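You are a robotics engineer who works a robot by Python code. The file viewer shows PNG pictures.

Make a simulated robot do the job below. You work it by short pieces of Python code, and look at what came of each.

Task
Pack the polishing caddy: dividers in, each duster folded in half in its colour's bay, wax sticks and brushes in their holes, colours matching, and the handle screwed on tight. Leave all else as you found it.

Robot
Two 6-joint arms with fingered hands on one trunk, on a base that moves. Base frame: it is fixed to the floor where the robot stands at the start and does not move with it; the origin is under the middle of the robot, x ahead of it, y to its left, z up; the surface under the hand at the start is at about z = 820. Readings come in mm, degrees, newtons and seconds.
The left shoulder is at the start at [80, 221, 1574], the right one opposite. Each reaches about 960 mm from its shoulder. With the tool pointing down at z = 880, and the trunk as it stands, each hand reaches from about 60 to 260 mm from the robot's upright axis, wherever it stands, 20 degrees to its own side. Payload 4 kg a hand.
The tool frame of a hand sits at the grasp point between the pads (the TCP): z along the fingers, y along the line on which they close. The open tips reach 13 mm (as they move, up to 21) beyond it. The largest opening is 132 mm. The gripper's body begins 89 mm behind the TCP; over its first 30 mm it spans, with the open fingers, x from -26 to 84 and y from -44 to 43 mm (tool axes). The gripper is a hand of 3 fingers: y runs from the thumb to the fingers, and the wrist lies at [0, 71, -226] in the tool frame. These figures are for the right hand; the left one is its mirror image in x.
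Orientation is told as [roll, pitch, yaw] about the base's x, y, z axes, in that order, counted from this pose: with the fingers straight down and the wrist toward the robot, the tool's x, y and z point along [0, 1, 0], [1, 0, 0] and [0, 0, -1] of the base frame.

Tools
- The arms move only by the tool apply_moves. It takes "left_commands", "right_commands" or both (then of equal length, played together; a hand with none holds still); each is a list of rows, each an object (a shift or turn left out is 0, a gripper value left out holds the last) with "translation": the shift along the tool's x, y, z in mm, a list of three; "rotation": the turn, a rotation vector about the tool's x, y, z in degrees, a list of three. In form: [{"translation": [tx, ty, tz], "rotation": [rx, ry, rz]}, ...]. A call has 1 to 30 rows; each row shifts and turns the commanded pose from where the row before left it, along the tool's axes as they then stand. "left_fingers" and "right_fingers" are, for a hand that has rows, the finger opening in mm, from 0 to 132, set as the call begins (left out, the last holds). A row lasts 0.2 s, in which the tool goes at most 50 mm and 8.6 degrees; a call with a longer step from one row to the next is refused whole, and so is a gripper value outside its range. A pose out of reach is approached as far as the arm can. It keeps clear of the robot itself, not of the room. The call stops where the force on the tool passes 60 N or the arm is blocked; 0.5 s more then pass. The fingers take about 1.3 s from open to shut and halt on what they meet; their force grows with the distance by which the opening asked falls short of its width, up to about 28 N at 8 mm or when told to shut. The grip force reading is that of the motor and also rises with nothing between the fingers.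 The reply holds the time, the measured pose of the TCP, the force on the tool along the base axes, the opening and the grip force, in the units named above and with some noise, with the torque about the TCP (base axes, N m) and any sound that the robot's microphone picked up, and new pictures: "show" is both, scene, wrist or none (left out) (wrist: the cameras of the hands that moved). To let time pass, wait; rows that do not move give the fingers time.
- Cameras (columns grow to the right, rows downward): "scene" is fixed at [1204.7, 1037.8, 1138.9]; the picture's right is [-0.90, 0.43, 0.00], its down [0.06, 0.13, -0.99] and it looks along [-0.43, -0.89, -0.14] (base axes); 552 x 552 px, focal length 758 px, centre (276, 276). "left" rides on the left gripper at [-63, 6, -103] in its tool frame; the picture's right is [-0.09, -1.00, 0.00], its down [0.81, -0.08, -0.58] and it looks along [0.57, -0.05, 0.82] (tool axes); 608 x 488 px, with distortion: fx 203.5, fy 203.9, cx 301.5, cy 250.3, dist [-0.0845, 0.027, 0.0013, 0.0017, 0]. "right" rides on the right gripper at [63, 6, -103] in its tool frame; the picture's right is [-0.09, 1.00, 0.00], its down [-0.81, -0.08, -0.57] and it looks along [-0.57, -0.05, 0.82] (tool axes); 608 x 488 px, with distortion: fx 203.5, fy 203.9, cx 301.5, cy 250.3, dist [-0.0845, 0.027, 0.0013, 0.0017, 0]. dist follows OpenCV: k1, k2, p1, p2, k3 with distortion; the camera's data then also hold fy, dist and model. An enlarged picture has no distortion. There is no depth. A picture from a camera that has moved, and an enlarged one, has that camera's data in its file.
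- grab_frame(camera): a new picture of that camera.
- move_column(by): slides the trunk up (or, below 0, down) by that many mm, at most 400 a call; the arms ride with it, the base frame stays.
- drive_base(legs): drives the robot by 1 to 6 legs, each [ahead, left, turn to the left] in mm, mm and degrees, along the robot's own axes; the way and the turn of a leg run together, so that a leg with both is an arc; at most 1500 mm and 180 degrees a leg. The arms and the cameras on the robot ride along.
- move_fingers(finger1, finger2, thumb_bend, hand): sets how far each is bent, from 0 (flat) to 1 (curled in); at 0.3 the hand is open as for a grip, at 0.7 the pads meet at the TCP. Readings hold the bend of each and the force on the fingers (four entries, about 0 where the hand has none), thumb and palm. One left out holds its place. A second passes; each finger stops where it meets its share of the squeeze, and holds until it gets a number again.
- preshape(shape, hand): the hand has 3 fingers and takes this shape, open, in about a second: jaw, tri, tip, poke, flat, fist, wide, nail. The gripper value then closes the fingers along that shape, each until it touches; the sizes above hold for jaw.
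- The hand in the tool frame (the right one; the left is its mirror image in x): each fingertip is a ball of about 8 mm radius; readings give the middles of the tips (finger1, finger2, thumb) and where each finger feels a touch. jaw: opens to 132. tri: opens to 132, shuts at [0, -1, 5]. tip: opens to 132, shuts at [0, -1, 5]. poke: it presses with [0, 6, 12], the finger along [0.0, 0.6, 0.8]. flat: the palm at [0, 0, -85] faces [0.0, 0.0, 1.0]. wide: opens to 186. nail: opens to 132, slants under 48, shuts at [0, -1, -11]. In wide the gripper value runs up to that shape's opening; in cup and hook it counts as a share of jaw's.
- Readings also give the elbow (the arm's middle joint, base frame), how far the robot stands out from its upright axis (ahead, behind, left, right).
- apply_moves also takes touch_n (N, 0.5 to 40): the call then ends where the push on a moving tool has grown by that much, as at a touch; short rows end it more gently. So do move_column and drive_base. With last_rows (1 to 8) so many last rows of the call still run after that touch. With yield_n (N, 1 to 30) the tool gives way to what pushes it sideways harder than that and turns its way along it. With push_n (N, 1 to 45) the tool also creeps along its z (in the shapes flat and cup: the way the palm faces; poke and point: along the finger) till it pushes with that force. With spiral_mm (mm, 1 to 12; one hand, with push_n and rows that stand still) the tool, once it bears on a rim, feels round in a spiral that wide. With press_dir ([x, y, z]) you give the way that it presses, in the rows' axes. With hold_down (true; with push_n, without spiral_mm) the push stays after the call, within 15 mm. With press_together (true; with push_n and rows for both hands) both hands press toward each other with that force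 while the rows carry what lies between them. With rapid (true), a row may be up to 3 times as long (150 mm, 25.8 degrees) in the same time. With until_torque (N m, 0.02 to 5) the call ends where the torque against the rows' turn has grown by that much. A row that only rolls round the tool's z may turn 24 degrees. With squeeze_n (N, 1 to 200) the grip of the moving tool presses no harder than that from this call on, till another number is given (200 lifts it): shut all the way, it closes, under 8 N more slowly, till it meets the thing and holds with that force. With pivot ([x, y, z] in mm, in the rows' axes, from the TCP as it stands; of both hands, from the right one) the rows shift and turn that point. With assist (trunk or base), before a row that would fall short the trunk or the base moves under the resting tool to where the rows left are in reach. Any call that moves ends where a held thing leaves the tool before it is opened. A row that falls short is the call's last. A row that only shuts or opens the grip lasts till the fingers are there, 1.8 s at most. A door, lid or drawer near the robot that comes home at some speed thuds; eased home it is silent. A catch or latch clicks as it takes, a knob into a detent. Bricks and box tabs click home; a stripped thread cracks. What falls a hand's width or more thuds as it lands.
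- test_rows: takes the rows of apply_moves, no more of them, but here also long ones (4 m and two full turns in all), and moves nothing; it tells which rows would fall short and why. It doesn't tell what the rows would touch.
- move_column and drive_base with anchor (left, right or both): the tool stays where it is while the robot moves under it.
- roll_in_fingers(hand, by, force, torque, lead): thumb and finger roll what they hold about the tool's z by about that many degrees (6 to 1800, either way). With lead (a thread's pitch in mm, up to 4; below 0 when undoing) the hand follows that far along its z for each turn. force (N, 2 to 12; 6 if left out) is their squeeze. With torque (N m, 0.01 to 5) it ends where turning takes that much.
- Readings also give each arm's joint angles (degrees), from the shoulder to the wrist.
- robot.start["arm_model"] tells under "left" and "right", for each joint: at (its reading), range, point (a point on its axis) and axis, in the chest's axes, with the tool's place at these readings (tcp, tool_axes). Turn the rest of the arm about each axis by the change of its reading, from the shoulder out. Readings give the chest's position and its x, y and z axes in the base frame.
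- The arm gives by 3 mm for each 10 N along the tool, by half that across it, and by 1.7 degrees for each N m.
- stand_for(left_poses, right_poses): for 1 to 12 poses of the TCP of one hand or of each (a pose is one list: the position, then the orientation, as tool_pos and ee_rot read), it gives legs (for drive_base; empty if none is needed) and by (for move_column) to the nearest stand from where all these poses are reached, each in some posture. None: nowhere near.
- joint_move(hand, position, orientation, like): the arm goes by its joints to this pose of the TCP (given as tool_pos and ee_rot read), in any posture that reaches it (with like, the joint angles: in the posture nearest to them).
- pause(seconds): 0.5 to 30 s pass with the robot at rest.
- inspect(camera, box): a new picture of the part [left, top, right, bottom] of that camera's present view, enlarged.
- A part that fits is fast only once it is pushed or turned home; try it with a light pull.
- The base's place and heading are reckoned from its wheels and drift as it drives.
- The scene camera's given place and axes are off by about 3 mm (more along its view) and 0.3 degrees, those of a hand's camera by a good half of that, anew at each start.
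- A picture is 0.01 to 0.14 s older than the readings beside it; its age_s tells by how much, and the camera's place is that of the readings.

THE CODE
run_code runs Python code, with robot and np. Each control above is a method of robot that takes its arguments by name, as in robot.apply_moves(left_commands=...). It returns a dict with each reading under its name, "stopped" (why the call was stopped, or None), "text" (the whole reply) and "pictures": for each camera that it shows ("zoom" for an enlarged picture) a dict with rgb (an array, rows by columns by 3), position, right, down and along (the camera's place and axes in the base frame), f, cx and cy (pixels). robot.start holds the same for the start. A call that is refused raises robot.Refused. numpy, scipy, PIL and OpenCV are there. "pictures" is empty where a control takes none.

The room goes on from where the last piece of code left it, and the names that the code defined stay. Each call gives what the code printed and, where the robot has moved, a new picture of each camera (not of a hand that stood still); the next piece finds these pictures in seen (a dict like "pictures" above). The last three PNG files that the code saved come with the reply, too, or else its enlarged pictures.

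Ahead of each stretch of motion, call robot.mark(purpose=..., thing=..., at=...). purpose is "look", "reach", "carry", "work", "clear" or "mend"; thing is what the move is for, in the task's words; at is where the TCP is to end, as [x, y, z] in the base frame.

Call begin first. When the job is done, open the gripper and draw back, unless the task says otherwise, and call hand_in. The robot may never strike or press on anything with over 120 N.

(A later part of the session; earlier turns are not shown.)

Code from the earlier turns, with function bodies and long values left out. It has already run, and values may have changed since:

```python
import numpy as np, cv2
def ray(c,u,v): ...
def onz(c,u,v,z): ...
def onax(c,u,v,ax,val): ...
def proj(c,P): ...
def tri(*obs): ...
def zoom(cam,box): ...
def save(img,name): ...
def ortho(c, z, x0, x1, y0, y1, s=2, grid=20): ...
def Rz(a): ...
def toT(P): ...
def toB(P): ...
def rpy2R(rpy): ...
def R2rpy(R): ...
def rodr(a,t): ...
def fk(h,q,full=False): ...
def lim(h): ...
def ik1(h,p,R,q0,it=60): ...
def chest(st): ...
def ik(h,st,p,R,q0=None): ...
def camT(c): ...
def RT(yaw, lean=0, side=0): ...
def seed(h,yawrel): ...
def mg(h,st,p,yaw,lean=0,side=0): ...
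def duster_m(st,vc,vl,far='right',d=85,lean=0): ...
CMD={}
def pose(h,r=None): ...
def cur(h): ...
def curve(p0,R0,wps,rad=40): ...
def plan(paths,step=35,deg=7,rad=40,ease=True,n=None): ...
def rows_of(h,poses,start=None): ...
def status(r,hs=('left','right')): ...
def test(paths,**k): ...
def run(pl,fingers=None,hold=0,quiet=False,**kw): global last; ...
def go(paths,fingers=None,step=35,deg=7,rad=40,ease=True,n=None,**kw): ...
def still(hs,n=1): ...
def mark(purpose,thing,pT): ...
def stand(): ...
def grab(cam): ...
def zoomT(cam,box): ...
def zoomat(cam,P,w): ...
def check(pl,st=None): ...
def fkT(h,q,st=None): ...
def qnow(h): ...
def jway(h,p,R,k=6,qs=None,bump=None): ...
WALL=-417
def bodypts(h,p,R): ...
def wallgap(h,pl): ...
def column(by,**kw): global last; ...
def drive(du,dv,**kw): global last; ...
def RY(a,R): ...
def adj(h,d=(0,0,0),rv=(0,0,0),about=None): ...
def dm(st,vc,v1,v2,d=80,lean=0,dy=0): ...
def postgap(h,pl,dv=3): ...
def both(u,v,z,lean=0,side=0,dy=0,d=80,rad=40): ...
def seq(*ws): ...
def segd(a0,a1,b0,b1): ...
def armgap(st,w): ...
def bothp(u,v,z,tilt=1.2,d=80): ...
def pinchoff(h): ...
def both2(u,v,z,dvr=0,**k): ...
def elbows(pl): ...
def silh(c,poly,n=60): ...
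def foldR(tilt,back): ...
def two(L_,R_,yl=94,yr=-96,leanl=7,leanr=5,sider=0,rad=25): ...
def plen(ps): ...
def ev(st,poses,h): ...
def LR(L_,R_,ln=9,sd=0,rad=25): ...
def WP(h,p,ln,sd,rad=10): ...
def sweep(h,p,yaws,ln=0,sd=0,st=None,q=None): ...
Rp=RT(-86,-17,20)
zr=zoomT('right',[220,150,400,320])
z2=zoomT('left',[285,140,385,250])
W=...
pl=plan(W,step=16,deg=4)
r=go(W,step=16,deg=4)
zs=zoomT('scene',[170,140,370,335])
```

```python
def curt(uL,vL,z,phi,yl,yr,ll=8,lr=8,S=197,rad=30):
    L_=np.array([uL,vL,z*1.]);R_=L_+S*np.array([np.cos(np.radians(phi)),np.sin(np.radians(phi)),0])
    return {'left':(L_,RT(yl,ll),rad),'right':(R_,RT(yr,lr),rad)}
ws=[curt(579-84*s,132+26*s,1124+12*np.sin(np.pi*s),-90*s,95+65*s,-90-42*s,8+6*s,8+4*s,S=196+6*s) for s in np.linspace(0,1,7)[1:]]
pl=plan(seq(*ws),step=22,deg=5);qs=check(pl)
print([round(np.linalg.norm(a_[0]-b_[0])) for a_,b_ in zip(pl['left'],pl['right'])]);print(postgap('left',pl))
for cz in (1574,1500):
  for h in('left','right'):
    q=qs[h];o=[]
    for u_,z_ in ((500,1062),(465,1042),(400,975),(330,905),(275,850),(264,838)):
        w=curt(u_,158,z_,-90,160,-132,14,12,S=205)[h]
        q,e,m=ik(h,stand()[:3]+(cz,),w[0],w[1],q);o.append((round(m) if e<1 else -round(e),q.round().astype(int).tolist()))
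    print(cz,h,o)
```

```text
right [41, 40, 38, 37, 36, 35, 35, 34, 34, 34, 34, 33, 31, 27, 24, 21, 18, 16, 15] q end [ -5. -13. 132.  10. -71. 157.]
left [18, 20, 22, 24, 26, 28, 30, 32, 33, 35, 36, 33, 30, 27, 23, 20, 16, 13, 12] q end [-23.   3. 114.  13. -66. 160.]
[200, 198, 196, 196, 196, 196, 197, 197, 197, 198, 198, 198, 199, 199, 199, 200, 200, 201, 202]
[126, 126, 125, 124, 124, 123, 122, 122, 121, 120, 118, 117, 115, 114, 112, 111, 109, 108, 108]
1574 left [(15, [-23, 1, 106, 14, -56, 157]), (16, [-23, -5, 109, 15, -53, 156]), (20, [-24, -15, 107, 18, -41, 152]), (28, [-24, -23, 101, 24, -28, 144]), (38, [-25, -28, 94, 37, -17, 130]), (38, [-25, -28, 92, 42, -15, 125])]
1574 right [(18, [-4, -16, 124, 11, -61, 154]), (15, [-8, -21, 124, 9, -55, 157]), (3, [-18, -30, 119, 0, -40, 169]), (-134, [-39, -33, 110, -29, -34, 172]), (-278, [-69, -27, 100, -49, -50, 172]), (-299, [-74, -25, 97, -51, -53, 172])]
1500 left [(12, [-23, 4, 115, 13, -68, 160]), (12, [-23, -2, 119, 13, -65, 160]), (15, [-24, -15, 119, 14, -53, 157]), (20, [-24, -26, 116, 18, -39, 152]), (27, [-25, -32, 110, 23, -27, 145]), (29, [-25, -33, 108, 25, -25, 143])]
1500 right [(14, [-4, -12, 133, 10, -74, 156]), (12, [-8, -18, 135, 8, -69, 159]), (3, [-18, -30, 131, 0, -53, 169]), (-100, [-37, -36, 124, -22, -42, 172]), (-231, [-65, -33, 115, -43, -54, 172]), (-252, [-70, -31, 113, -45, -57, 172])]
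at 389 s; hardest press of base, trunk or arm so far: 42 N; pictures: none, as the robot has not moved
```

```python
for vL,yr1 in ((60,-120),(60,-110),(20,-120),(100,-105)):
  for h in('left','right'):
    q=qs[h];o=[]
    for s,(u_,z_) in zip(np.linspace(0,1,6),((490,1130),(490,1062),(400,975),(330,905),(275,850),(260,838))):
        w=curt(u_,vL,z_,-90,158,-130+(yr1+130)*s,12,10,S=205)[h]
        q,e,m=ik(h,stand(),w[0],w[1],q);o.append((round(m) if e<1 else -round(e),q.round().astype(int).tolist()))
    print(vL,yr1,h,o)
```

```text
60 -120 left [(0, [-37, 6, 113, 2, -68, 172]), (1, [-37, 3, 104, 3, -56, 171]), (-18, [-42, -11, 104, -2, -42, 172]), (-65, [-47, -19, 99, -11, -30, 172]), (-157, [-56, -22, 94, -31, -25, 172]), (-194, [-61, -22, 93, -38, -27, 172])]
60 -120 right [(10, [17, -17, 137, 27, -81, 137]), (20, [18, -20, 127, 29, -71, 129]), (25, [16, -35, 122, 35, -54, 117]), (24, [12, -42, 112, 43, -40, 105]), (22, [0, -44, 102, 52, -25, 99]), (22, [-8, -44, 100, 52, -19, 102])]
60 -110 left [(0, [-37, 6, 113, 2, -68, 172]), (1, [-37, 3, 104, 3, -56, 171]), (-18, [-42, -11, 104, -2, -42, 172]), (-65, [-47, -19, 99, -11, -30, 172]), (-157, [-56, -22, 94, -31, -25, 172]), (-194, [-61, -22, 93, -38, -27, 172])]
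60 -110 right [(10, [17, -17, 137, 27, -81, 137]), (20, [18, -20, 127, 30, -72, 127]), (25, [17, -34, 122, 37, -57, 112]), (25, [15, -41, 112, 45, -46, 97]), (23, [9, -43, 102, 54, -37, 85]), (23, [9, -43, 100, 56, -38, 79])]
20 -120 left [(-19, [-43, 8, 110, -2, -67, 172]), (-21, [-43, 5, 102, -2, -56, 172]), (-56, [-48, -8, 102, -9, -43, 172]), (-118, [-56, -15, 98, -22, -34, 172]), (-209, [-67, -17, 92, -39, -34, 172]), (-236, [-71, -17, 91, -44, -35, 172])]
20 -120 right [(10, [26, -17, 137, 32, -85, 130]), (20, [27, -20, 127, 34, -76, 121]), (25, [30, -34, 122, 41, -63, 103]), (25, [37, -41, 112, 49, -58, 83]), (23, [58, -43, 102, 52, -66, 58]), (23, [72, -43, 99, 47, -74, 46])]
100 -105 left [(6, [-31, 5, 114, 7, -68, 166]), (7, [-31, 2, 106, 8, -57, 165]), (6, [-34, -13, 106, 7, -42, 166]), (1, [-38, -21, 101, 3, -28, 171]), (-46, [-43, -25, 94, -8, -18, 172]), (-78, [-45, -26, 92, -15, -16, 172])]
100 -105 right [(11, [8, -15, 136, 21, -78, 145]), (21, [9, -18, 126, 26, -69, 134]), (26, [4, -32, 121, 30, -52, 124]), (27, [-5, -39, 112, 34, -37, 118]), (26, [-23, -40, 102, 31, -21, 126]), (26, [-27, -40, 100, 32, -20, 124])]
at 389 s; hardest press of base, trunk or arm so far: 42 N; pictures: none, as the robot has not moved
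```

```python
ws=[curt(579-89*np.sin(np.pi*s/2)-25*np.sin(np.pi*s),132-24*s,1124+26*np.sin(np.pi*s*.9),-88*s,95+61*s,-90-40*s,8+4*s,8+2*s,S=196+8*s) for s in np.linspace(0,1,7)[1:]]
pl=plan(seq(*ws),step=22,deg=5);qs=check(pl)
print([np.round(p[0]).astype(int).tolist() for p in pl['right'][::3]])
rr=robot.test_rows(left_commands=rows_of('left',pl['left']),right_commands=rows_of('right',pl['right']));print(rr['text'])
```

```text
right [41, 39, 37, 35, 33, 32, 30, 29, 29, 28, 28, 28, 28, 25, 22, 18, 15, 13, 12] q end [  6. -14. 135.  20. -78. 146.]
left [18, 19, 19, 20, 21, 23, 24, 25, 26, 28, 30, 31, 32, 28, 24, 20, 15, 11, 9] q end [-30.   5. 114.  10. -69. 163.]
[[774, 124, 1126], [736, 80, 1135], [692, 34, 1144], [645, -10, 1149], [594, -49, 1149], [539, -81, 1142], [497, -96, 1132]]
every row is in reach
left fingertips at the last pose, as now bent (base frame): [[501.0, -69.0, 1125.0], [485.0, -86.0, 1124.0], [498.0, -82.0, 1128.0]]
right fingertips at the last pose, as now bent (base frame): [[431.0, -282.0, 1127.0], [418.0, -263.0, 1123.0], [433.0, -268.0, 1128.0]]
at 390 s; hardest press of base, trunk or arm so far: 42 N; pictures: scene
```

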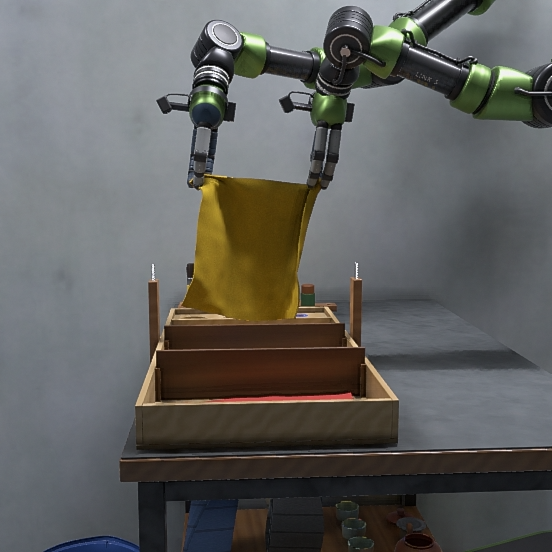

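```python
zs=zoomT('scene',[170,140,370,335]); save(zs['rgb'],'a.png')
zl=zoomT('left',[200,0,440,240]); save(zl['rgb'],'b.png')
```

```text
at 390 s; hardest press of base, trunk or arm so far: 42 N; pictures: a.png, b.png
```

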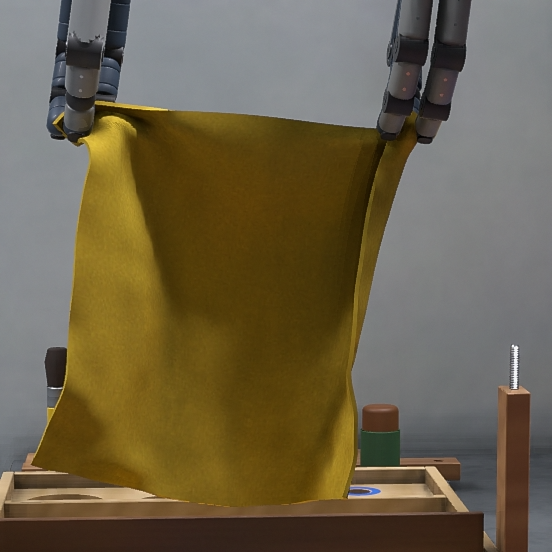

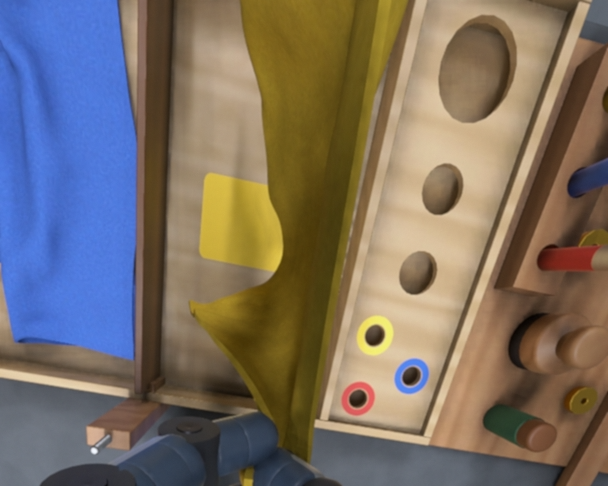

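```python
mark('mend','yellow duster',(497,-96,1132))
r=run(pl)
r=robot.pause(seconds=1.0);last=r
zs=zoomT('scene',[280,140,460,335]); save(zs['rgb'],'a.png')
```

```text
right T [ 496.2  -96.4 1132.2] rpy [   7.7    6.4 -130. ] F [ 0.2  0.2 -0.1] M [-2.  0.  0.] w 0.0 gf 28.1 q [  6. -13. 135.  19. -78. 147.]  err [-0.9 -0.5  0.2] [-0.  -0.  -0.4]
left T [ 489.8  108.4 1131.6] rpy [ -5.1  10.8 155.4] F [ 0.1  0.2 -0.2] M [ 1.  0. -2.] w 0.3 gf 28.2 q [-30.   5. 114.  10. -69. 162.]  err [-0.2  0.4 -0.4] [ 0.2  0.1 -0.1]
t 394.0 stopped None chest z 1574.0 ["left joints allow a turn about the tool's z of: [80.0, 0.0]", "right joints allow a turn about the tool's z of: [20.0, -60.0]", 'hardest press of base, trunk or arm so far: 42 N']
at 395 s; hardest press of base, trunk or arm so far: 42 N; pictures: scene, right, left, a.png
```

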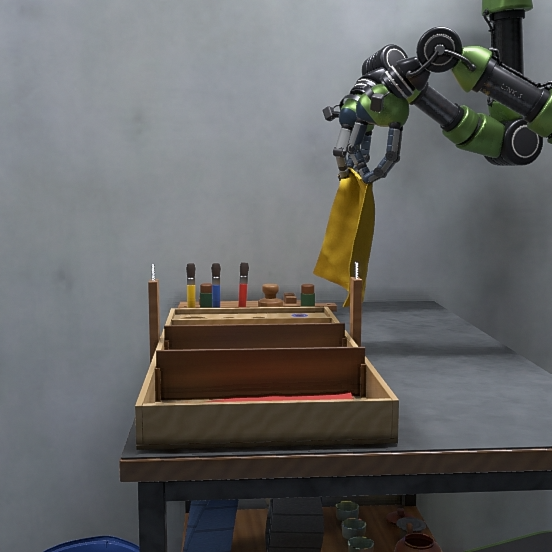

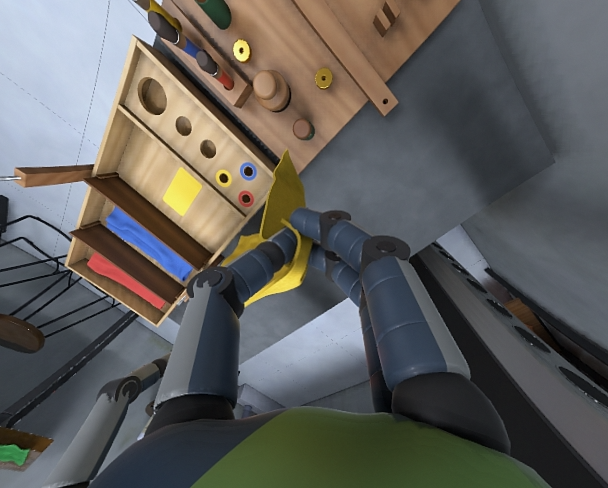

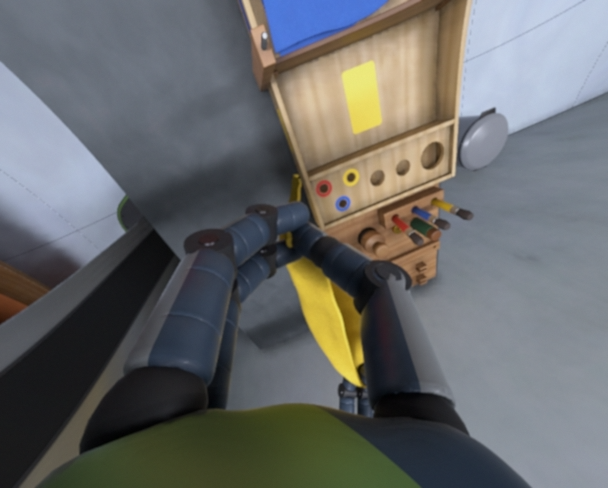

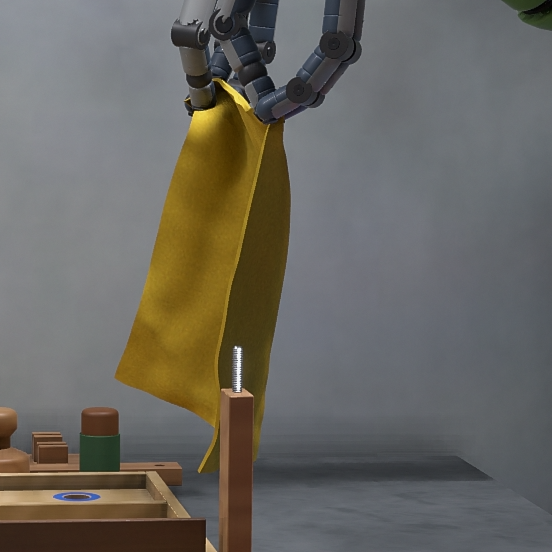

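```python
ws=[curt(452,110,1082,-89,155,-129,12,10,S=209),curt(425,111,1035,-90,153,-126,12,10,S=211),curt(355,112,945,-90,148,-118,10,8,S=212),curt(290,112,868,-90,142,-110,6,5,S=212),curt(262,112,842,-90,139,-107,4,4,S=212)]
pl=plan(seq(*ws),step=16,deg=5);qs=check(pl)
rr=robot.test_rows(left_commands=rows_of('left',pl['left']),right_commands=rows_of('right',pl['right']));print(rr['text'])
```

```text
right [12, 12, 13, 13, 14, 15, 16, 17, 18, 19, 21, 22, 24, 25, 27, 29, 29, 29, 28, 28, 28, 28, 28, 27, 27, 27] q end [-18. -39. 101.  39. -31. 117.]
left [9, 10, 10, 11, 11, 12, 13, 14, 16, 17, 18, 20, 21, 23, 24, 26, 28, 30, 32, 34, 36, 39, 41, 43, 43, 43] q end [-31. -23.  93.  34. -36. 126.]
every row is in reach
left fingertips at the last pose, as now bent (base frame): [[295.0, 18.0, 836.0], [274.0, 6.0, 836.0], [286.0, 8.0, 838.0]]
right fingertips at the last pose, as now bent (base frame): [[215.0, -196.0, 837.0], [195.0, -182.0, 835.0], [210.0, -183.0, 837.0]]
at 395 s; hardest press of base, trunk or arm so far: 42 N; pictures: scene
```

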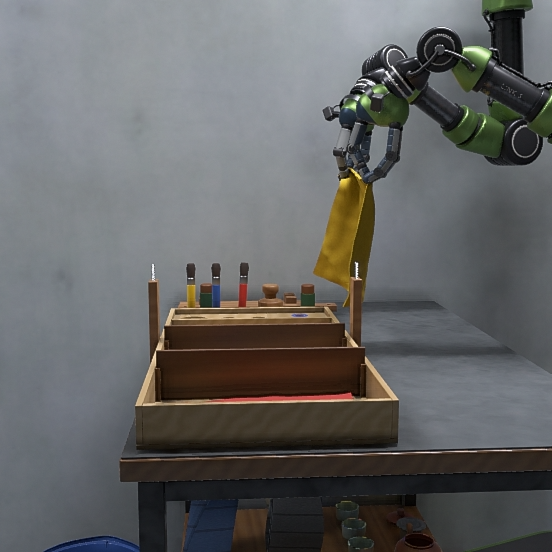

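```python
mark('mend','yellow duster',(262,-100,842))
r=run(pl)
zs=zoomT('scene',[320,250,552,400]); save(zs['rgb'],'a.png')
```

```text
right T [259.6 -96.1 841.5] rpy [   3.8    1.2 -107.3] F [-0.3  3.7 -1.2] M [-2.  0. -2.] w 0.0 gf 28.1 q [-19. -38. 101.  38. -30. 119.]  err [-2.4  3.9 -0.5] [ 0.   0.  -0.3]
left T [259.1 115.8 839.8] rpy [ -2.9   3.  139. ] F [-0.1 -2.6  1.5] M [-7. -1.  1.] w 0.3 gf 28.4 q [-30. -22.  93.  34. -36. 124.]  err [-2.9  3.8 -2.2] [ 0.2 -0.2  0.1]
t 401.1 stopped None chest z 1575.2 ["left joints allow a turn about the tool's z of: [320.0, -10.0]", "right joints allow a turn about the tool's z of: [0.0, -330.0]", 'the right forearm leant on something, up to 27 N', 'hardest press of base, trunk or arm so far: 42 N']
at 401 s; hardest press of base, trunk or arm so far: 42 N; pictures: scene, right, left, a.png
```

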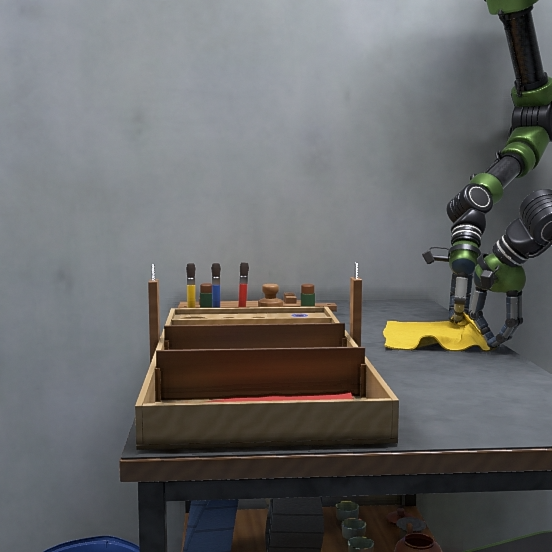

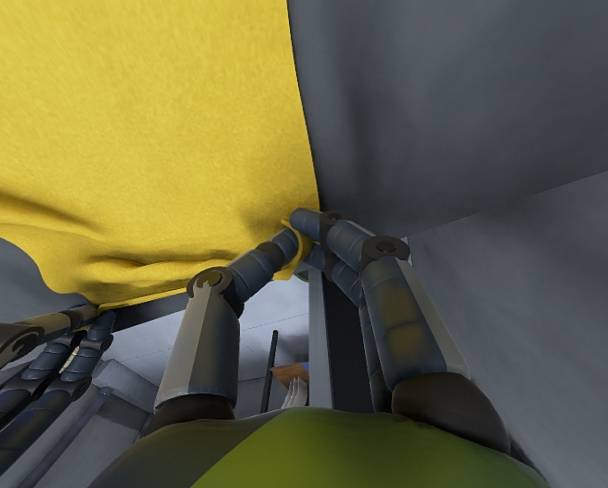

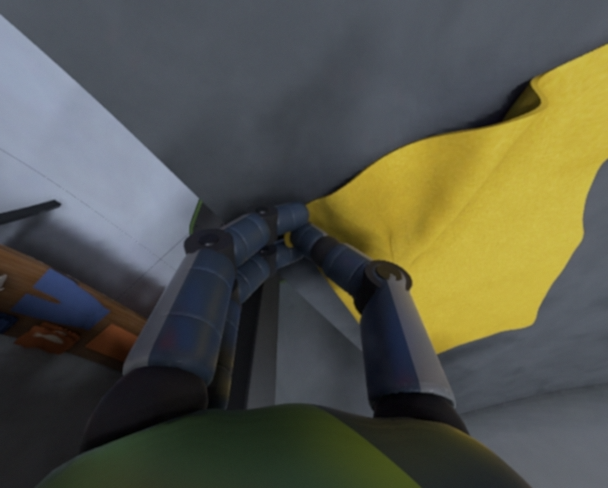

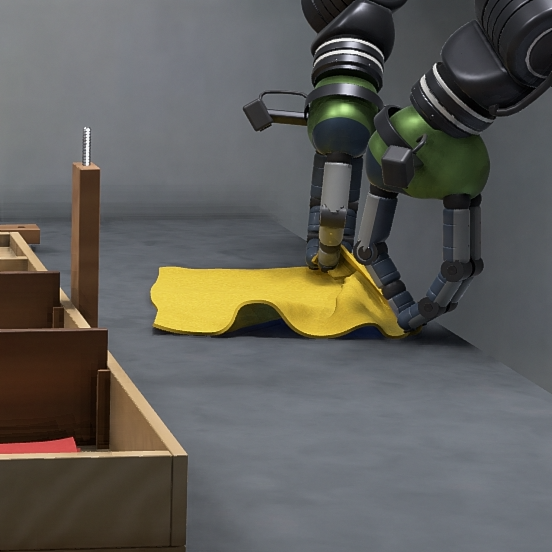

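```python
print(last['text'])
print(toT(last['right_elbow']),toT(last['left_elbow']),WALL)
def joints_T(h,q,st=None):
    c_,Rc=chest(st or stand());return np.array([c_+Rc@x for x in fk(h,q,True)[2]])
print(joints_T('right',qnow('right')).round())
q=qs['right']
q=np.array([6,-13,135,19,-78,147.])
for p,R in pl['right'][::3]:
    q,e,m=ik('right',stand(),p,R,q);print(p.round(),joints_T('right',q)[2:5].round().tolist())
```

```text
time_s: 401.1
left_tool_pos: [283.6, 11.8, 839.8]
left_ee_rot: [-2.9, 3.0, 117.3]
left_ft_force: [-1.1, -2.4, 1.5]
left_moment: [-0.07, 0.02, 0.01]
left_grip_width: 0.3
left_grip_force: 28.4
left_shape: jaw
left_bend: [0.72, 0.72, 0.7]
left_finger forces: [0.1, 0.0, 0.0, 0.1, 0.0, 0.0]
left_fingertips: [[-11.7, 3.7, 5.2], [11.9, 2.8, 3.9], [-0.1, -1.1, 3.6]]
left_joint angles: [-30.3, -22.4, 0.0, 92.7, 34.5, -36.2, 124.4]
left_elbow: [-30.8, 233.2, 1214.7]
right_tool_pos: [205.7, -185.3, 841.5]
right_ee_rot: [3.8, 1.2, -129.0]
right_ft_force: [1.1, 3.5, -1.2]
right_moment: [-0.02, 0.01, -0.02]
right_grip_width: 0.0
right_grip_force: 28.1
right_shape: jaw
right_bend: [0.73, 0.72, 0.7]
right_finger forces: [0.0, 0.0, 0.0, 0.0, 0.0, 0.1]
right_fingertips: [[11.6, 0.9, 5.2], [-12.8, 2.6, 5.4], [-0.2, -5.5, 2.4]]
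right_joint angles: [-18.6, -37.9, 0.0, 100.7, 37.6, -30.3, 119.2]
right_elbow: [-125.1, -327.2, 1254.6]
left joints allow a turn about the tool's z of: [320.0, -10.0]
right joints allow a turn about the tool's z of: [0.0, -330.0]
the right forearm leant on something, up to 27 N
trunk travel left (down, up): [-828.0, 12.0]
robot x, y, heading: [-12.2, -43.6, 0.2]
stands out: [373.0, 290.0, 351.0, 349.0]
chest position: [-16.2, -41.4, 1575.2]
chest axes: [[1.0, 0.004, -0.0001], [-0.004, 1.0, -0.0017], [0.0001, 0.0017, 1.0]]
hardest press of base, trunk or arm so far: 42 N
[   4.7 -350.3 1254.6] [-114.8  205.3 1214.7] -417
[[ 161. -220. 1679.]
 [ 161. -220. 1576.]
 [  10. -349. 1256.]
 [  71. -297. 1172.]
 [ 229. -163. 1067.]
 [ 246. -120. 1014.]]
[ 494.  -96. 1128.] [[107.0, -235.0, 1203.0], [216.0, -204.0, 1225.0], [410.0, -150.0, 1342.0]]
[ 467.  -98. 1095.] [[68.0, -248.0, 1212.0], [178.0, -215.0, 1219.0], [383.0, -153.0, 1309.0]]
[ 440. -100. 1057.] [[34.0, -261.0, 1223.0], [144.0, -225.0, 1214.0], [358.0, -156.0, 1272.0]]
[ 413. -100. 1020.] [[11.0, -273.0, 1234.0], [118.0, -235.0, 1209.0], [335.0, -158.0, 1235.0]]
[ 385. -100.  983.] [[-5.0, -285.0, 1243.0], [97.0, -245.0, 1204.0], [313.0, -161.0, 1200.0]]
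[ 356. -100.  947.] [[-13.0, -297.0, 1251.0], [81.0, -256.0, 1198.0], [291.0, -162.0, 1165.0]]
[ 326. -100.  911.] [[-15.0, -310.0, 1255.0], [70.0, -266.0, 1191.0], [271.0, -165.0, 1131.0]]
[ 296. -100.  876.] [[-10.0, -324.0, 1257.0], [65.0, -279.0, 1182.0], [251.0, -166.0, 1098.0]]
[ 266. -100.  846.] [[3.0, -346.0, 1258.0], [66.0, -296.0, 1174.0], [228.0, -167.0, 1069.0]]
at 401 s; hardest press of base, trunk or arm so far: 42 N; pictures: none, as the robot has not moved
```

```python
def elb(pl):
    for h,ps in pl.items():
        q=qnow(h);o=[]
        for p,R in ps:
            q,e,m=ik(h,stand(),p,R,q);J=joints_T(h,q);o.append(int(J[2][1]))
        print(h,'elbow v',o)
CMD.clear()
pr=pose('right')[0];pL=pose('left')[0]
W={'right':[(pr+[3,3,6],RT(-105,4),4),(pr+[14,8,45],RT(-102,5),20),(np.array([380,-30,930.]),RT(-92,6))],
   'left':[(pL+[-4,0,0],RT(139,4),4),(pL+[-14,-1,0],RT(138,4),4),(pL+[-18,-2,0],RT(137,4))]}
pl=plan(W,step=16);check(pl);elb(pl)
mark('clear','yellow duster',(380,-30,930))
r=run(pl,fingers={'right':40})
zs=zoomT('scene',[320,250,552,400]); save(zs['rgb'],'a.png')
```

```text
right [28, 27, 27, 27, 28, 30, 32, 34, 36, 37, 37, 38, 38] q end [-10. -23. 109.  34. -61. 112.]
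left [42, 42, 41, 41, 41, 41, 41, 41, 41, 41, 41, 41, 41] q end [-31. -25.  94.  37. -36. 121.]
right elbow v [-354, -353, -352, -348, -339, -329, -320, -311, -303, -295, -287, -281, -279]
left elbow v [207, 208, 209, 209, 210, 210, 210, 210, 210, 210, 210, 210, 210]
right T [382.1 -30.6 929.4] rpy [  6.    0.4 -91.8] F [-0.1 -0.9  0.2] M [ 1. -1. -2.] w 41.8 gf 0.0 q [ -9. -22. 109.  34. -62. 111.]  err [ 2.1 -0.6 -0.6] [ 0.2 -0.   0.2]
left T [243.6 112.2 839.6] rpy [ -2.9   3.  136.7] F [-0.5  1.3  0.9] M [-2. -3.  3.] w 0.3 gf 27.8 q [-31. -25.  94.  37. -37. 121.]  err [ 2.4 -1.6 -0.2] [ 0.1 -0.2 -0.2]
t 404.8 stopped None chest z 1574.7 ["left joints allow a turn about the tool's z of: [320.0, -10.0]", "right joints allow a turn about the tool's z of: [40.0, -80.0]", 'the right forearm leant on something, up to 8 N', 'hardest press of base, trunk or arm so far: 42 N']
at 405 s; hardest press of base, trunk or arm so far: 42 N; pictures: scene, right, left, a.png
```

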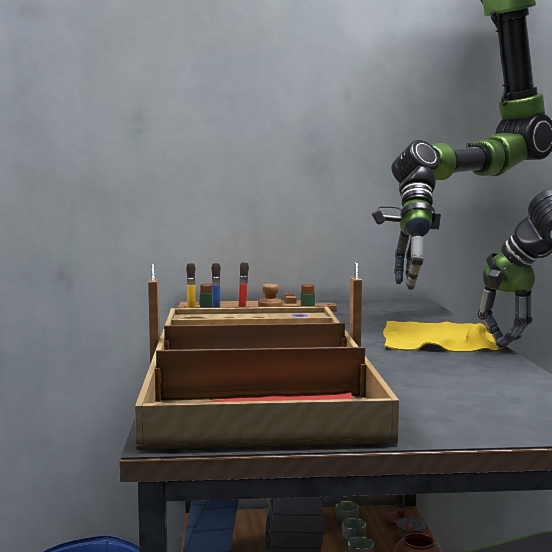

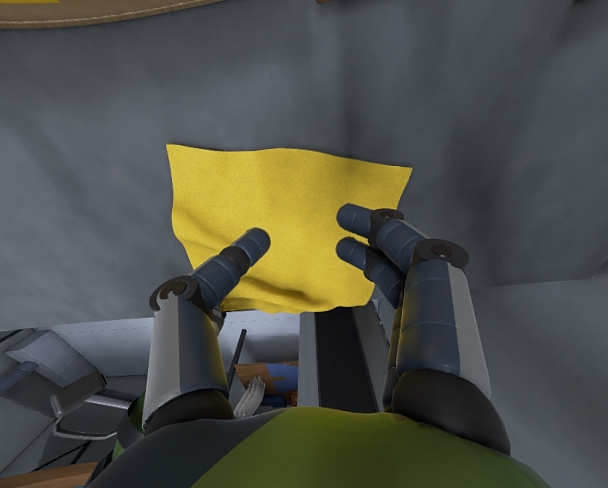

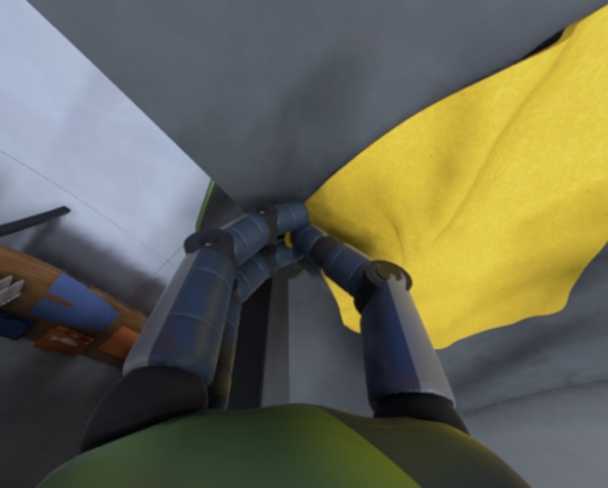

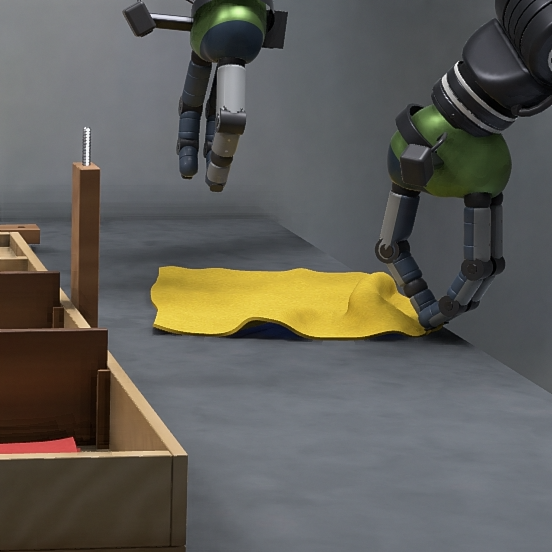

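```python
pL=pose('left')[0]
W={'left':[(pL+[0,0,4],RT(137,4),3),(pL+[3,-3,40],RT(130,4),20),(np.array([280,8,905.]),RT(90,2))],
   'right':[(np.array([390,-26,929.]),RT(-92,6),3),(np.array([415,-12,922.]),RT(-91,4),20),(np.array([452,6,905.]),RT(-90,2))]}
pl=plan(W,step=16,deg=6);check(pl);elb(pl)
mark('reach','yellow duster',(452,6,836))
r=run(pl,fingers={'right':58,'left':58})
c=grab('right');cl=grab('left')
save(ortho(c,822,330,520,-150,160,3,20),'a.png');save(ortho(cl,822,210,400,-150,160,3,20),'b.png')
zs=zoomT('scene',[360,290,520,370]); save(zs['rgb'],'c.png')
```

```text
left [41, 40, 40, 40, 41, 43, 45, 47, 48, 49, 46, 45] q end [-44. -12.  97.  39. -70. 103.]
right [38, 40, 42, 45, 46, 47, 48, 49, 49, 49, 49, 49] q end [ -7.  -8.  93.  37. -66. 109.]
left elbow v [211, 211, 210, 211, 213, 214, 215, 215, 213, 210, 207, 205]
right elbow v [-276, -269, -261, -252, -248, -245, -241, -238, -234, -231, -228, -227]
left T [284.    3.5 905.7] rpy [-1.8  0.2 89.6] F [ 0.2 -0.3  0.3] M [-4.  1.  3.] w 58.3 gf 0.0 q [-44. -11.  96.  39. -71. 102.] 
right T [453.1   3.9 904.7] rpy [  1.8   0.  -90.1] F [-0.4 -0.3  0. ] M [-2.  0.  0.] w 57.7 gf 0.0 q [ -6.  -8.  93.  37. -67. 108.]  err [ 1.1 -2.1 -0.3] [ 0.   0.2 -0.1]
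t 407.7 stopped None chest z 1574.1 ["left joints allow a turn about the tool's z of: [80.0, -50.0]", "right joints allow a turn about the tool's z of: [40.0, -90.0]", 'hardest press of base, trunk or arm so far: 42 N']
at 408 s; hardest press of base, trunk or arm so far: 42 N; pictures: scene, right, left, a.png, b.png, c.png
```

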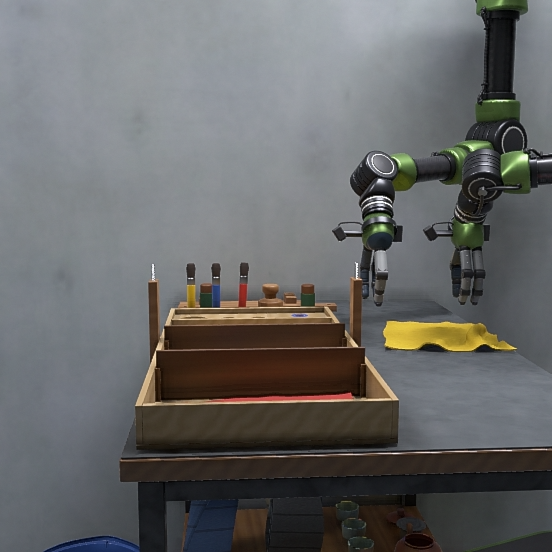

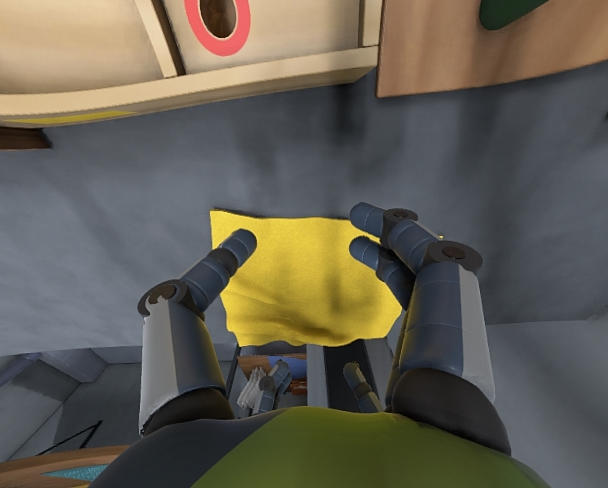

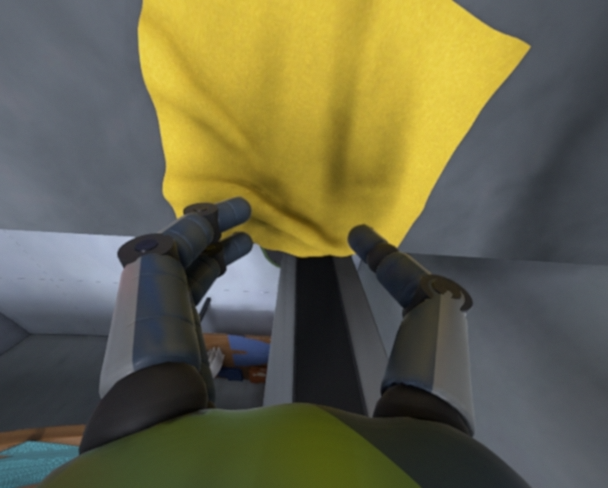

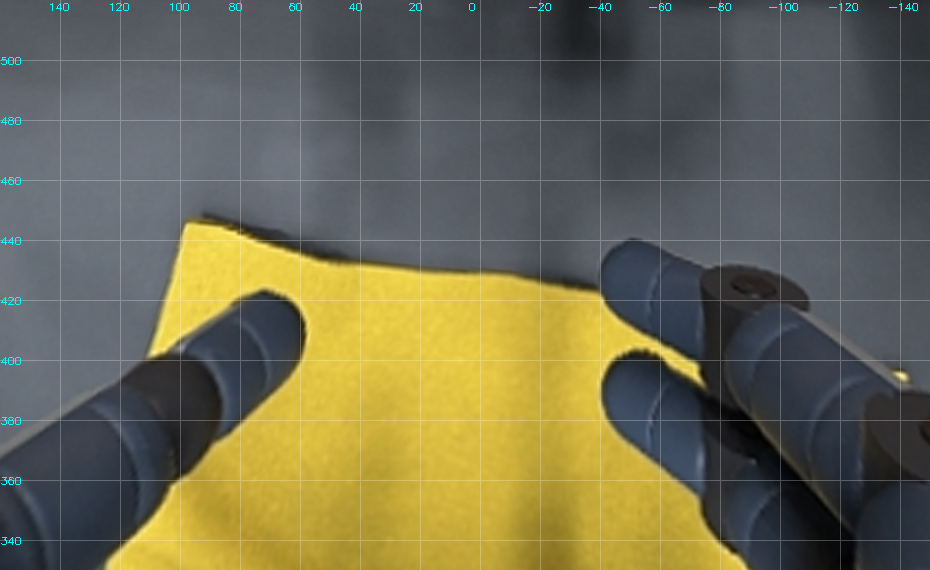

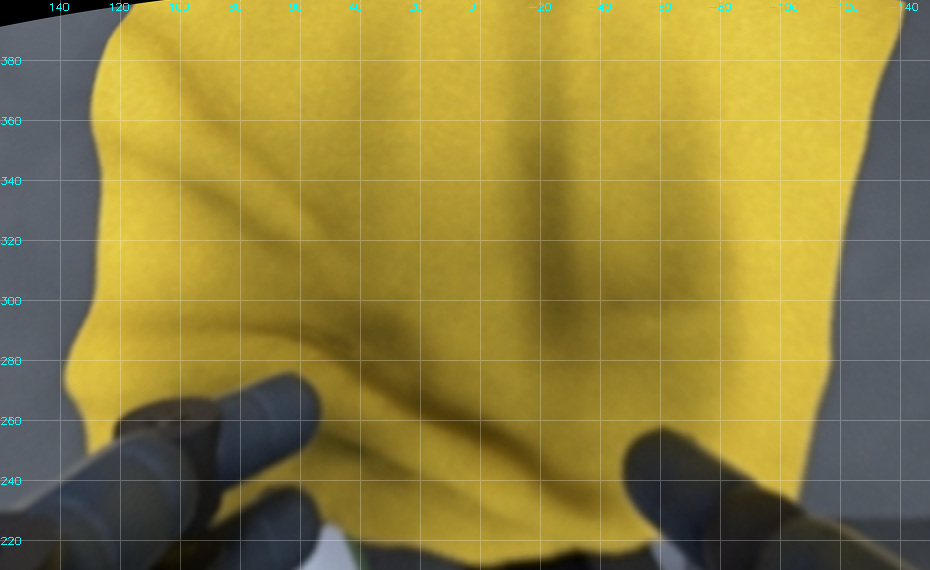

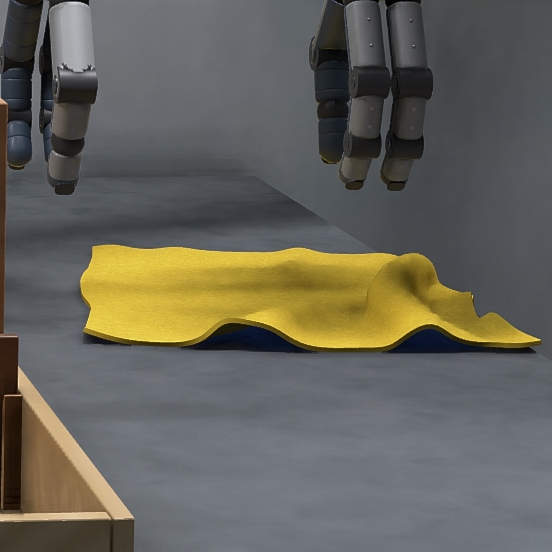

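```python
zs=zoomT('scene',[370,305,430,360])
save(zs['rgb'],'a.png')
z1=zoomT('left',[470,10,560,82]);save(z1['rgb'],'b.png')
z2=zoomT('right',[190,190,270,254]);save(z2['rgb'],'c.png')
print(onz(cl,531,47,822),onz(c,444,236,822),onz(c,210,211,822),tri((cl,531,47),(c,444,236)))
```

```text
[ 399.1 -142.3  822. ] [ 395. -144.  822.] [445.3  97.7 822. ] (array([ 397.9, -139.9,  826.1]), array([0.7, 0.7]))
at 408 s; hardest press of base, trunk or arm so far: 42 N; pictures: a.png, b.png, c.png
```

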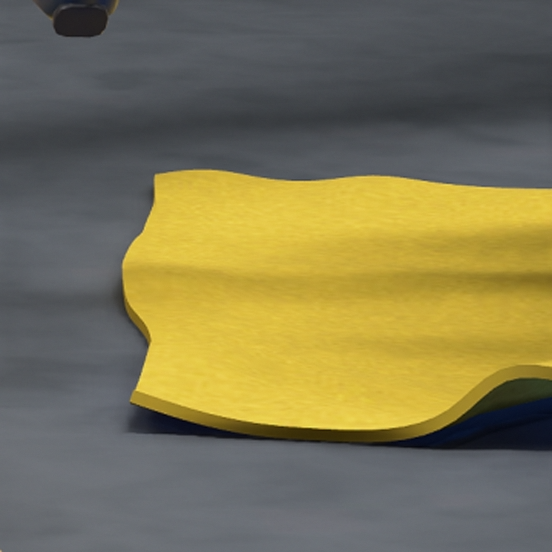

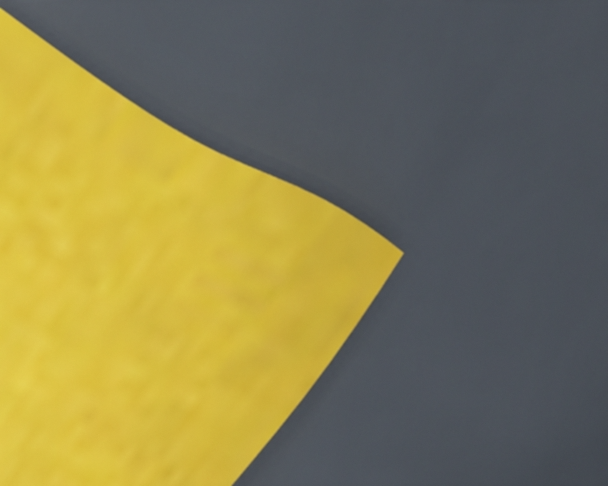

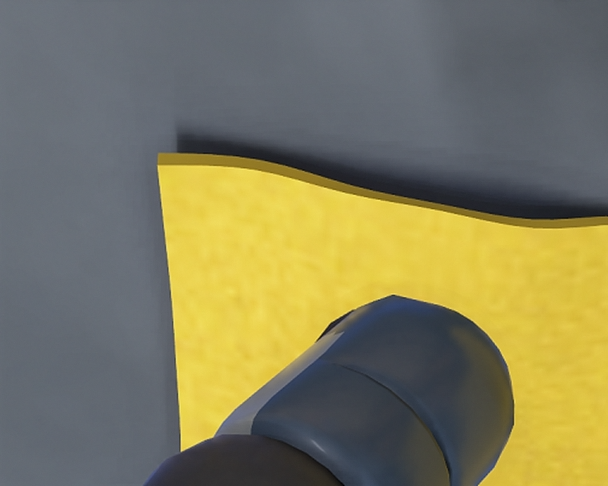

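```python
RR=RT(-101.8,0,-0.9)
W={'left':[(np.array([262,20,905.]),RT(90,2),20),(np.array([250,28,905.]),RT(90,2))],
   'right':[(np.array([405,-13,875.]),RR,20),(np.array([395.7,-17,846.]),RR)]}
pl=plan(W,step=14,deg=5);check(pl);elb(pl)
print(robot.test_rows(left_commands=rows_of('left',pl['left']),right_commands=rows_of('right',pl['right']))['text'][:200])
```

```text
left [44, 44, 44, 44, 44, 44, 44, 44, 44] q end [-43. -17. 101.  39. -71. 101.]
right [49, 51, 53, 53, 52, 51, 51, 51, 51] q end [-10. -15.  89.  36. -51. 116.]
left elbow v [204, 205, 207, 209, 211, 213, 215, 216, 216]
right elbow v [-229, -232, -237, -242, -247, -250, -251, -251, -251]
every row is in reach
left fingertips at the last pose, as now bent (base frame): [[267.0, -34.0, 901.0], [245.0, -25.0, 900.0], [228.0, -99.0, 901.0]]
right fingertips at the last pose, as now bent (
at 408 s; hardest press of base, trunk or arm so far: 42 N; pictures: scene
```

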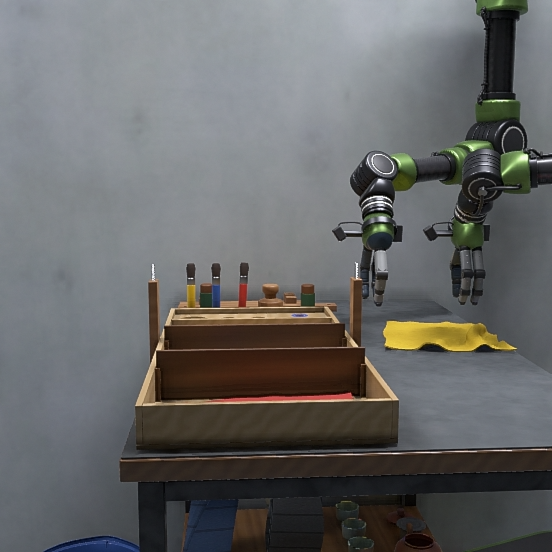

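```python
mark('reach','yellow duster',(396,-17,835))
r=run(pl,quiet=True)
e_=pose('right')[0]-np.array([395.7,-17,846.]);print(e_)
r=run({'right':[(np.array([395.7-e_[0]*.5,-17-e_[1]*.5,z]),RR) for z in (842.,839,837,835,833)]},touch_n=3,quiet=True)
r=run(still(['right'],4),push_n=7)
c=grab('right');save(ortho(c,822,330,480,-170,140,3,20),'a.png')
print(r['right_fingertips'])
```

```text
[ 1.3 -0.9  0. ]
right T [396.  -18.  835.8] rpy [   0.1   -0.8 -101.7] F [0.7 0.3 4.6] M [-12.   5.   1.] w 57.8 gf 0.1 q [-10. -14.  86.  37. -50. 114.] 
t 412.7 stopped None chest z 1575.1 ["right joints allow a turn about the tool's z of: [30.0, -210.0]", 'hardest press of base, trunk or arm so far: 42 N']
[[11.9, 37.2, 5.1], [-11.7, 37.2, 4.7], [0.7, -38.3, 4.2]]
at 413 s; hardest press of base, trunk or arm so far: 42 N; pictures: scene, right, left, a.png
```

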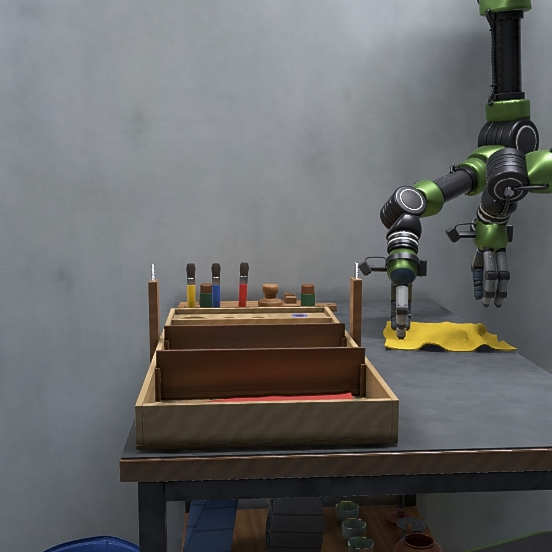

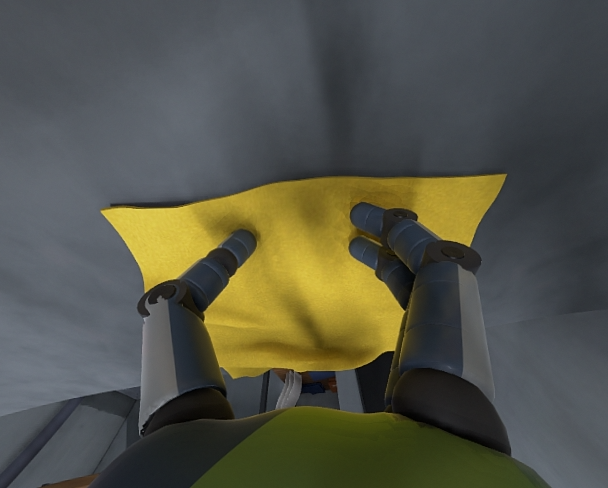

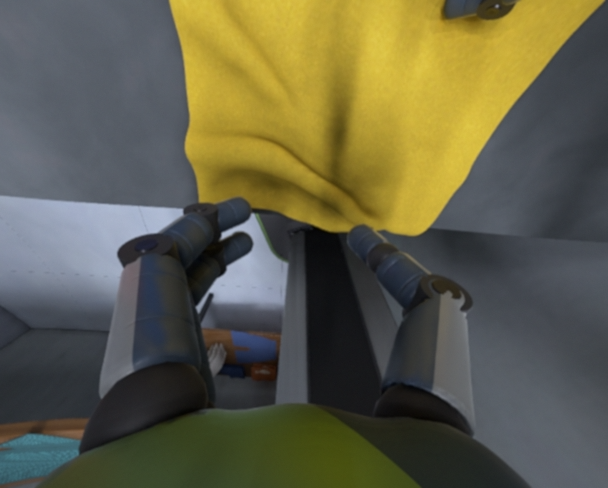

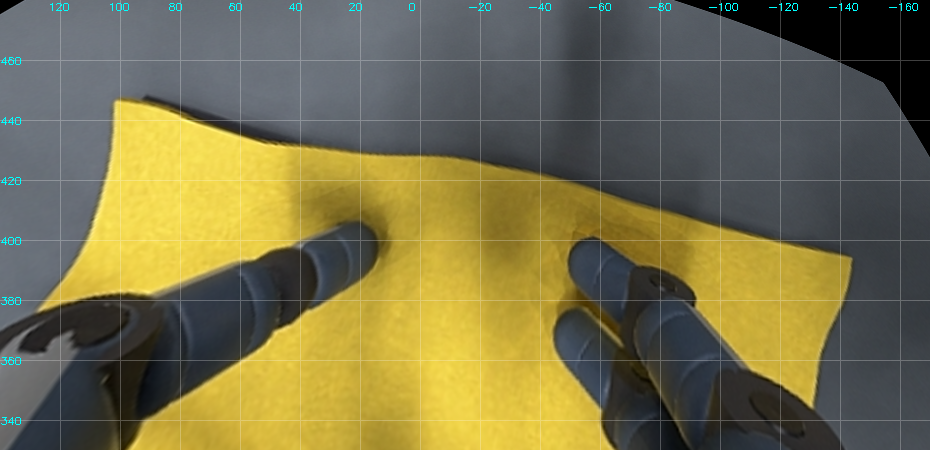

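```python
ax=np.array([0.979,-0.204,0])
r=run({'right':[adj('right',d=(0,.7,0),rv=ax*-0.8)]*5},push_n=7)
def Mavg(h,n=1):
    return toT(last[h+'_moment'])*100
print(Mavg('right')@ax,r['right_mean force'])
```

```text
right T [396.1 -17.5 835.8] rpy [   0.1   -1.3 -101.7] F [0.1 1.1 5.3] M [18. -2.  2.] w 57.8 gf 0.1 q [-10. -14.  86.  36. -50. 116.] 
t 414.0 stopped None chest z 1575.0 ["right joints allow a turn about the tool's z of: [30.0, -210.0]", 'hardest press of base, trunk or arm so far: 42 N']
18.310805264443914 [0.23, 0.24, 7.44]
at 414 s; hardest press of base, trunk or arm so far: 42 N; pictures: scene
```

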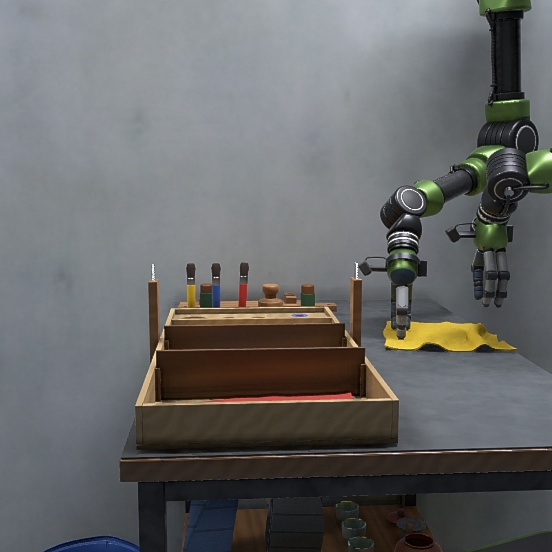

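```python
r=run({'right':[adj('right',rv=ax*0.35)]*4},push_n=7)
m_=Mavg('right')@ax;print(m_)
if -1<m_<10:
    r=run(still(['right'],4),fingers={'right':33},push_n=7)
    print(r['right_fingertips'])
    c=grab('right');save(ortho(c,822,330,480,-170,140,3,20),'a.png')
    zs=zoomT('scene',[365,295,435,360]);save(zs['rgb'],'b.png')
```

```text
right T [395.9 -16.5 836.3] rpy [   0.1   -1.3 -101.7] F [ 0.7 -1.9  6.6] M [4. 3. 1.] w 58.1 gf 0.1 q [-10. -14.  86.  36. -50. 115.] 
t 415.0 stopped None chest z 1575.0 ["right joints allow a turn about the tool's z of: [30.0, -210.0]", 'hardest press of base, trunk or arm so far: 42 N']
3.6194371252758737
right T [396.  -17.2 833. ] rpy [   0.1   -1.4 -101.7] F [-0.5 -0.7  5.6] M [ 1.  2. -3.] w 16.0 gf 3.6 q [-10. -13.  86.  36. -50. 115.] 
t 416.4 stopped None chest z 1575.0 ["right joints allow a turn about the tool's z of: [30.0, -210.0]", 'hardest press of base, trunk or arm so far: 42 N']
[[12.3, 9.7, 3.1], [-11.8, 10.7, 3.5], [0.8, -9.8, 0.3]]
at 417 s; hardest press of base, trunk or arm so far: 42 N; pictures: scene, right, a.png, b.png
```

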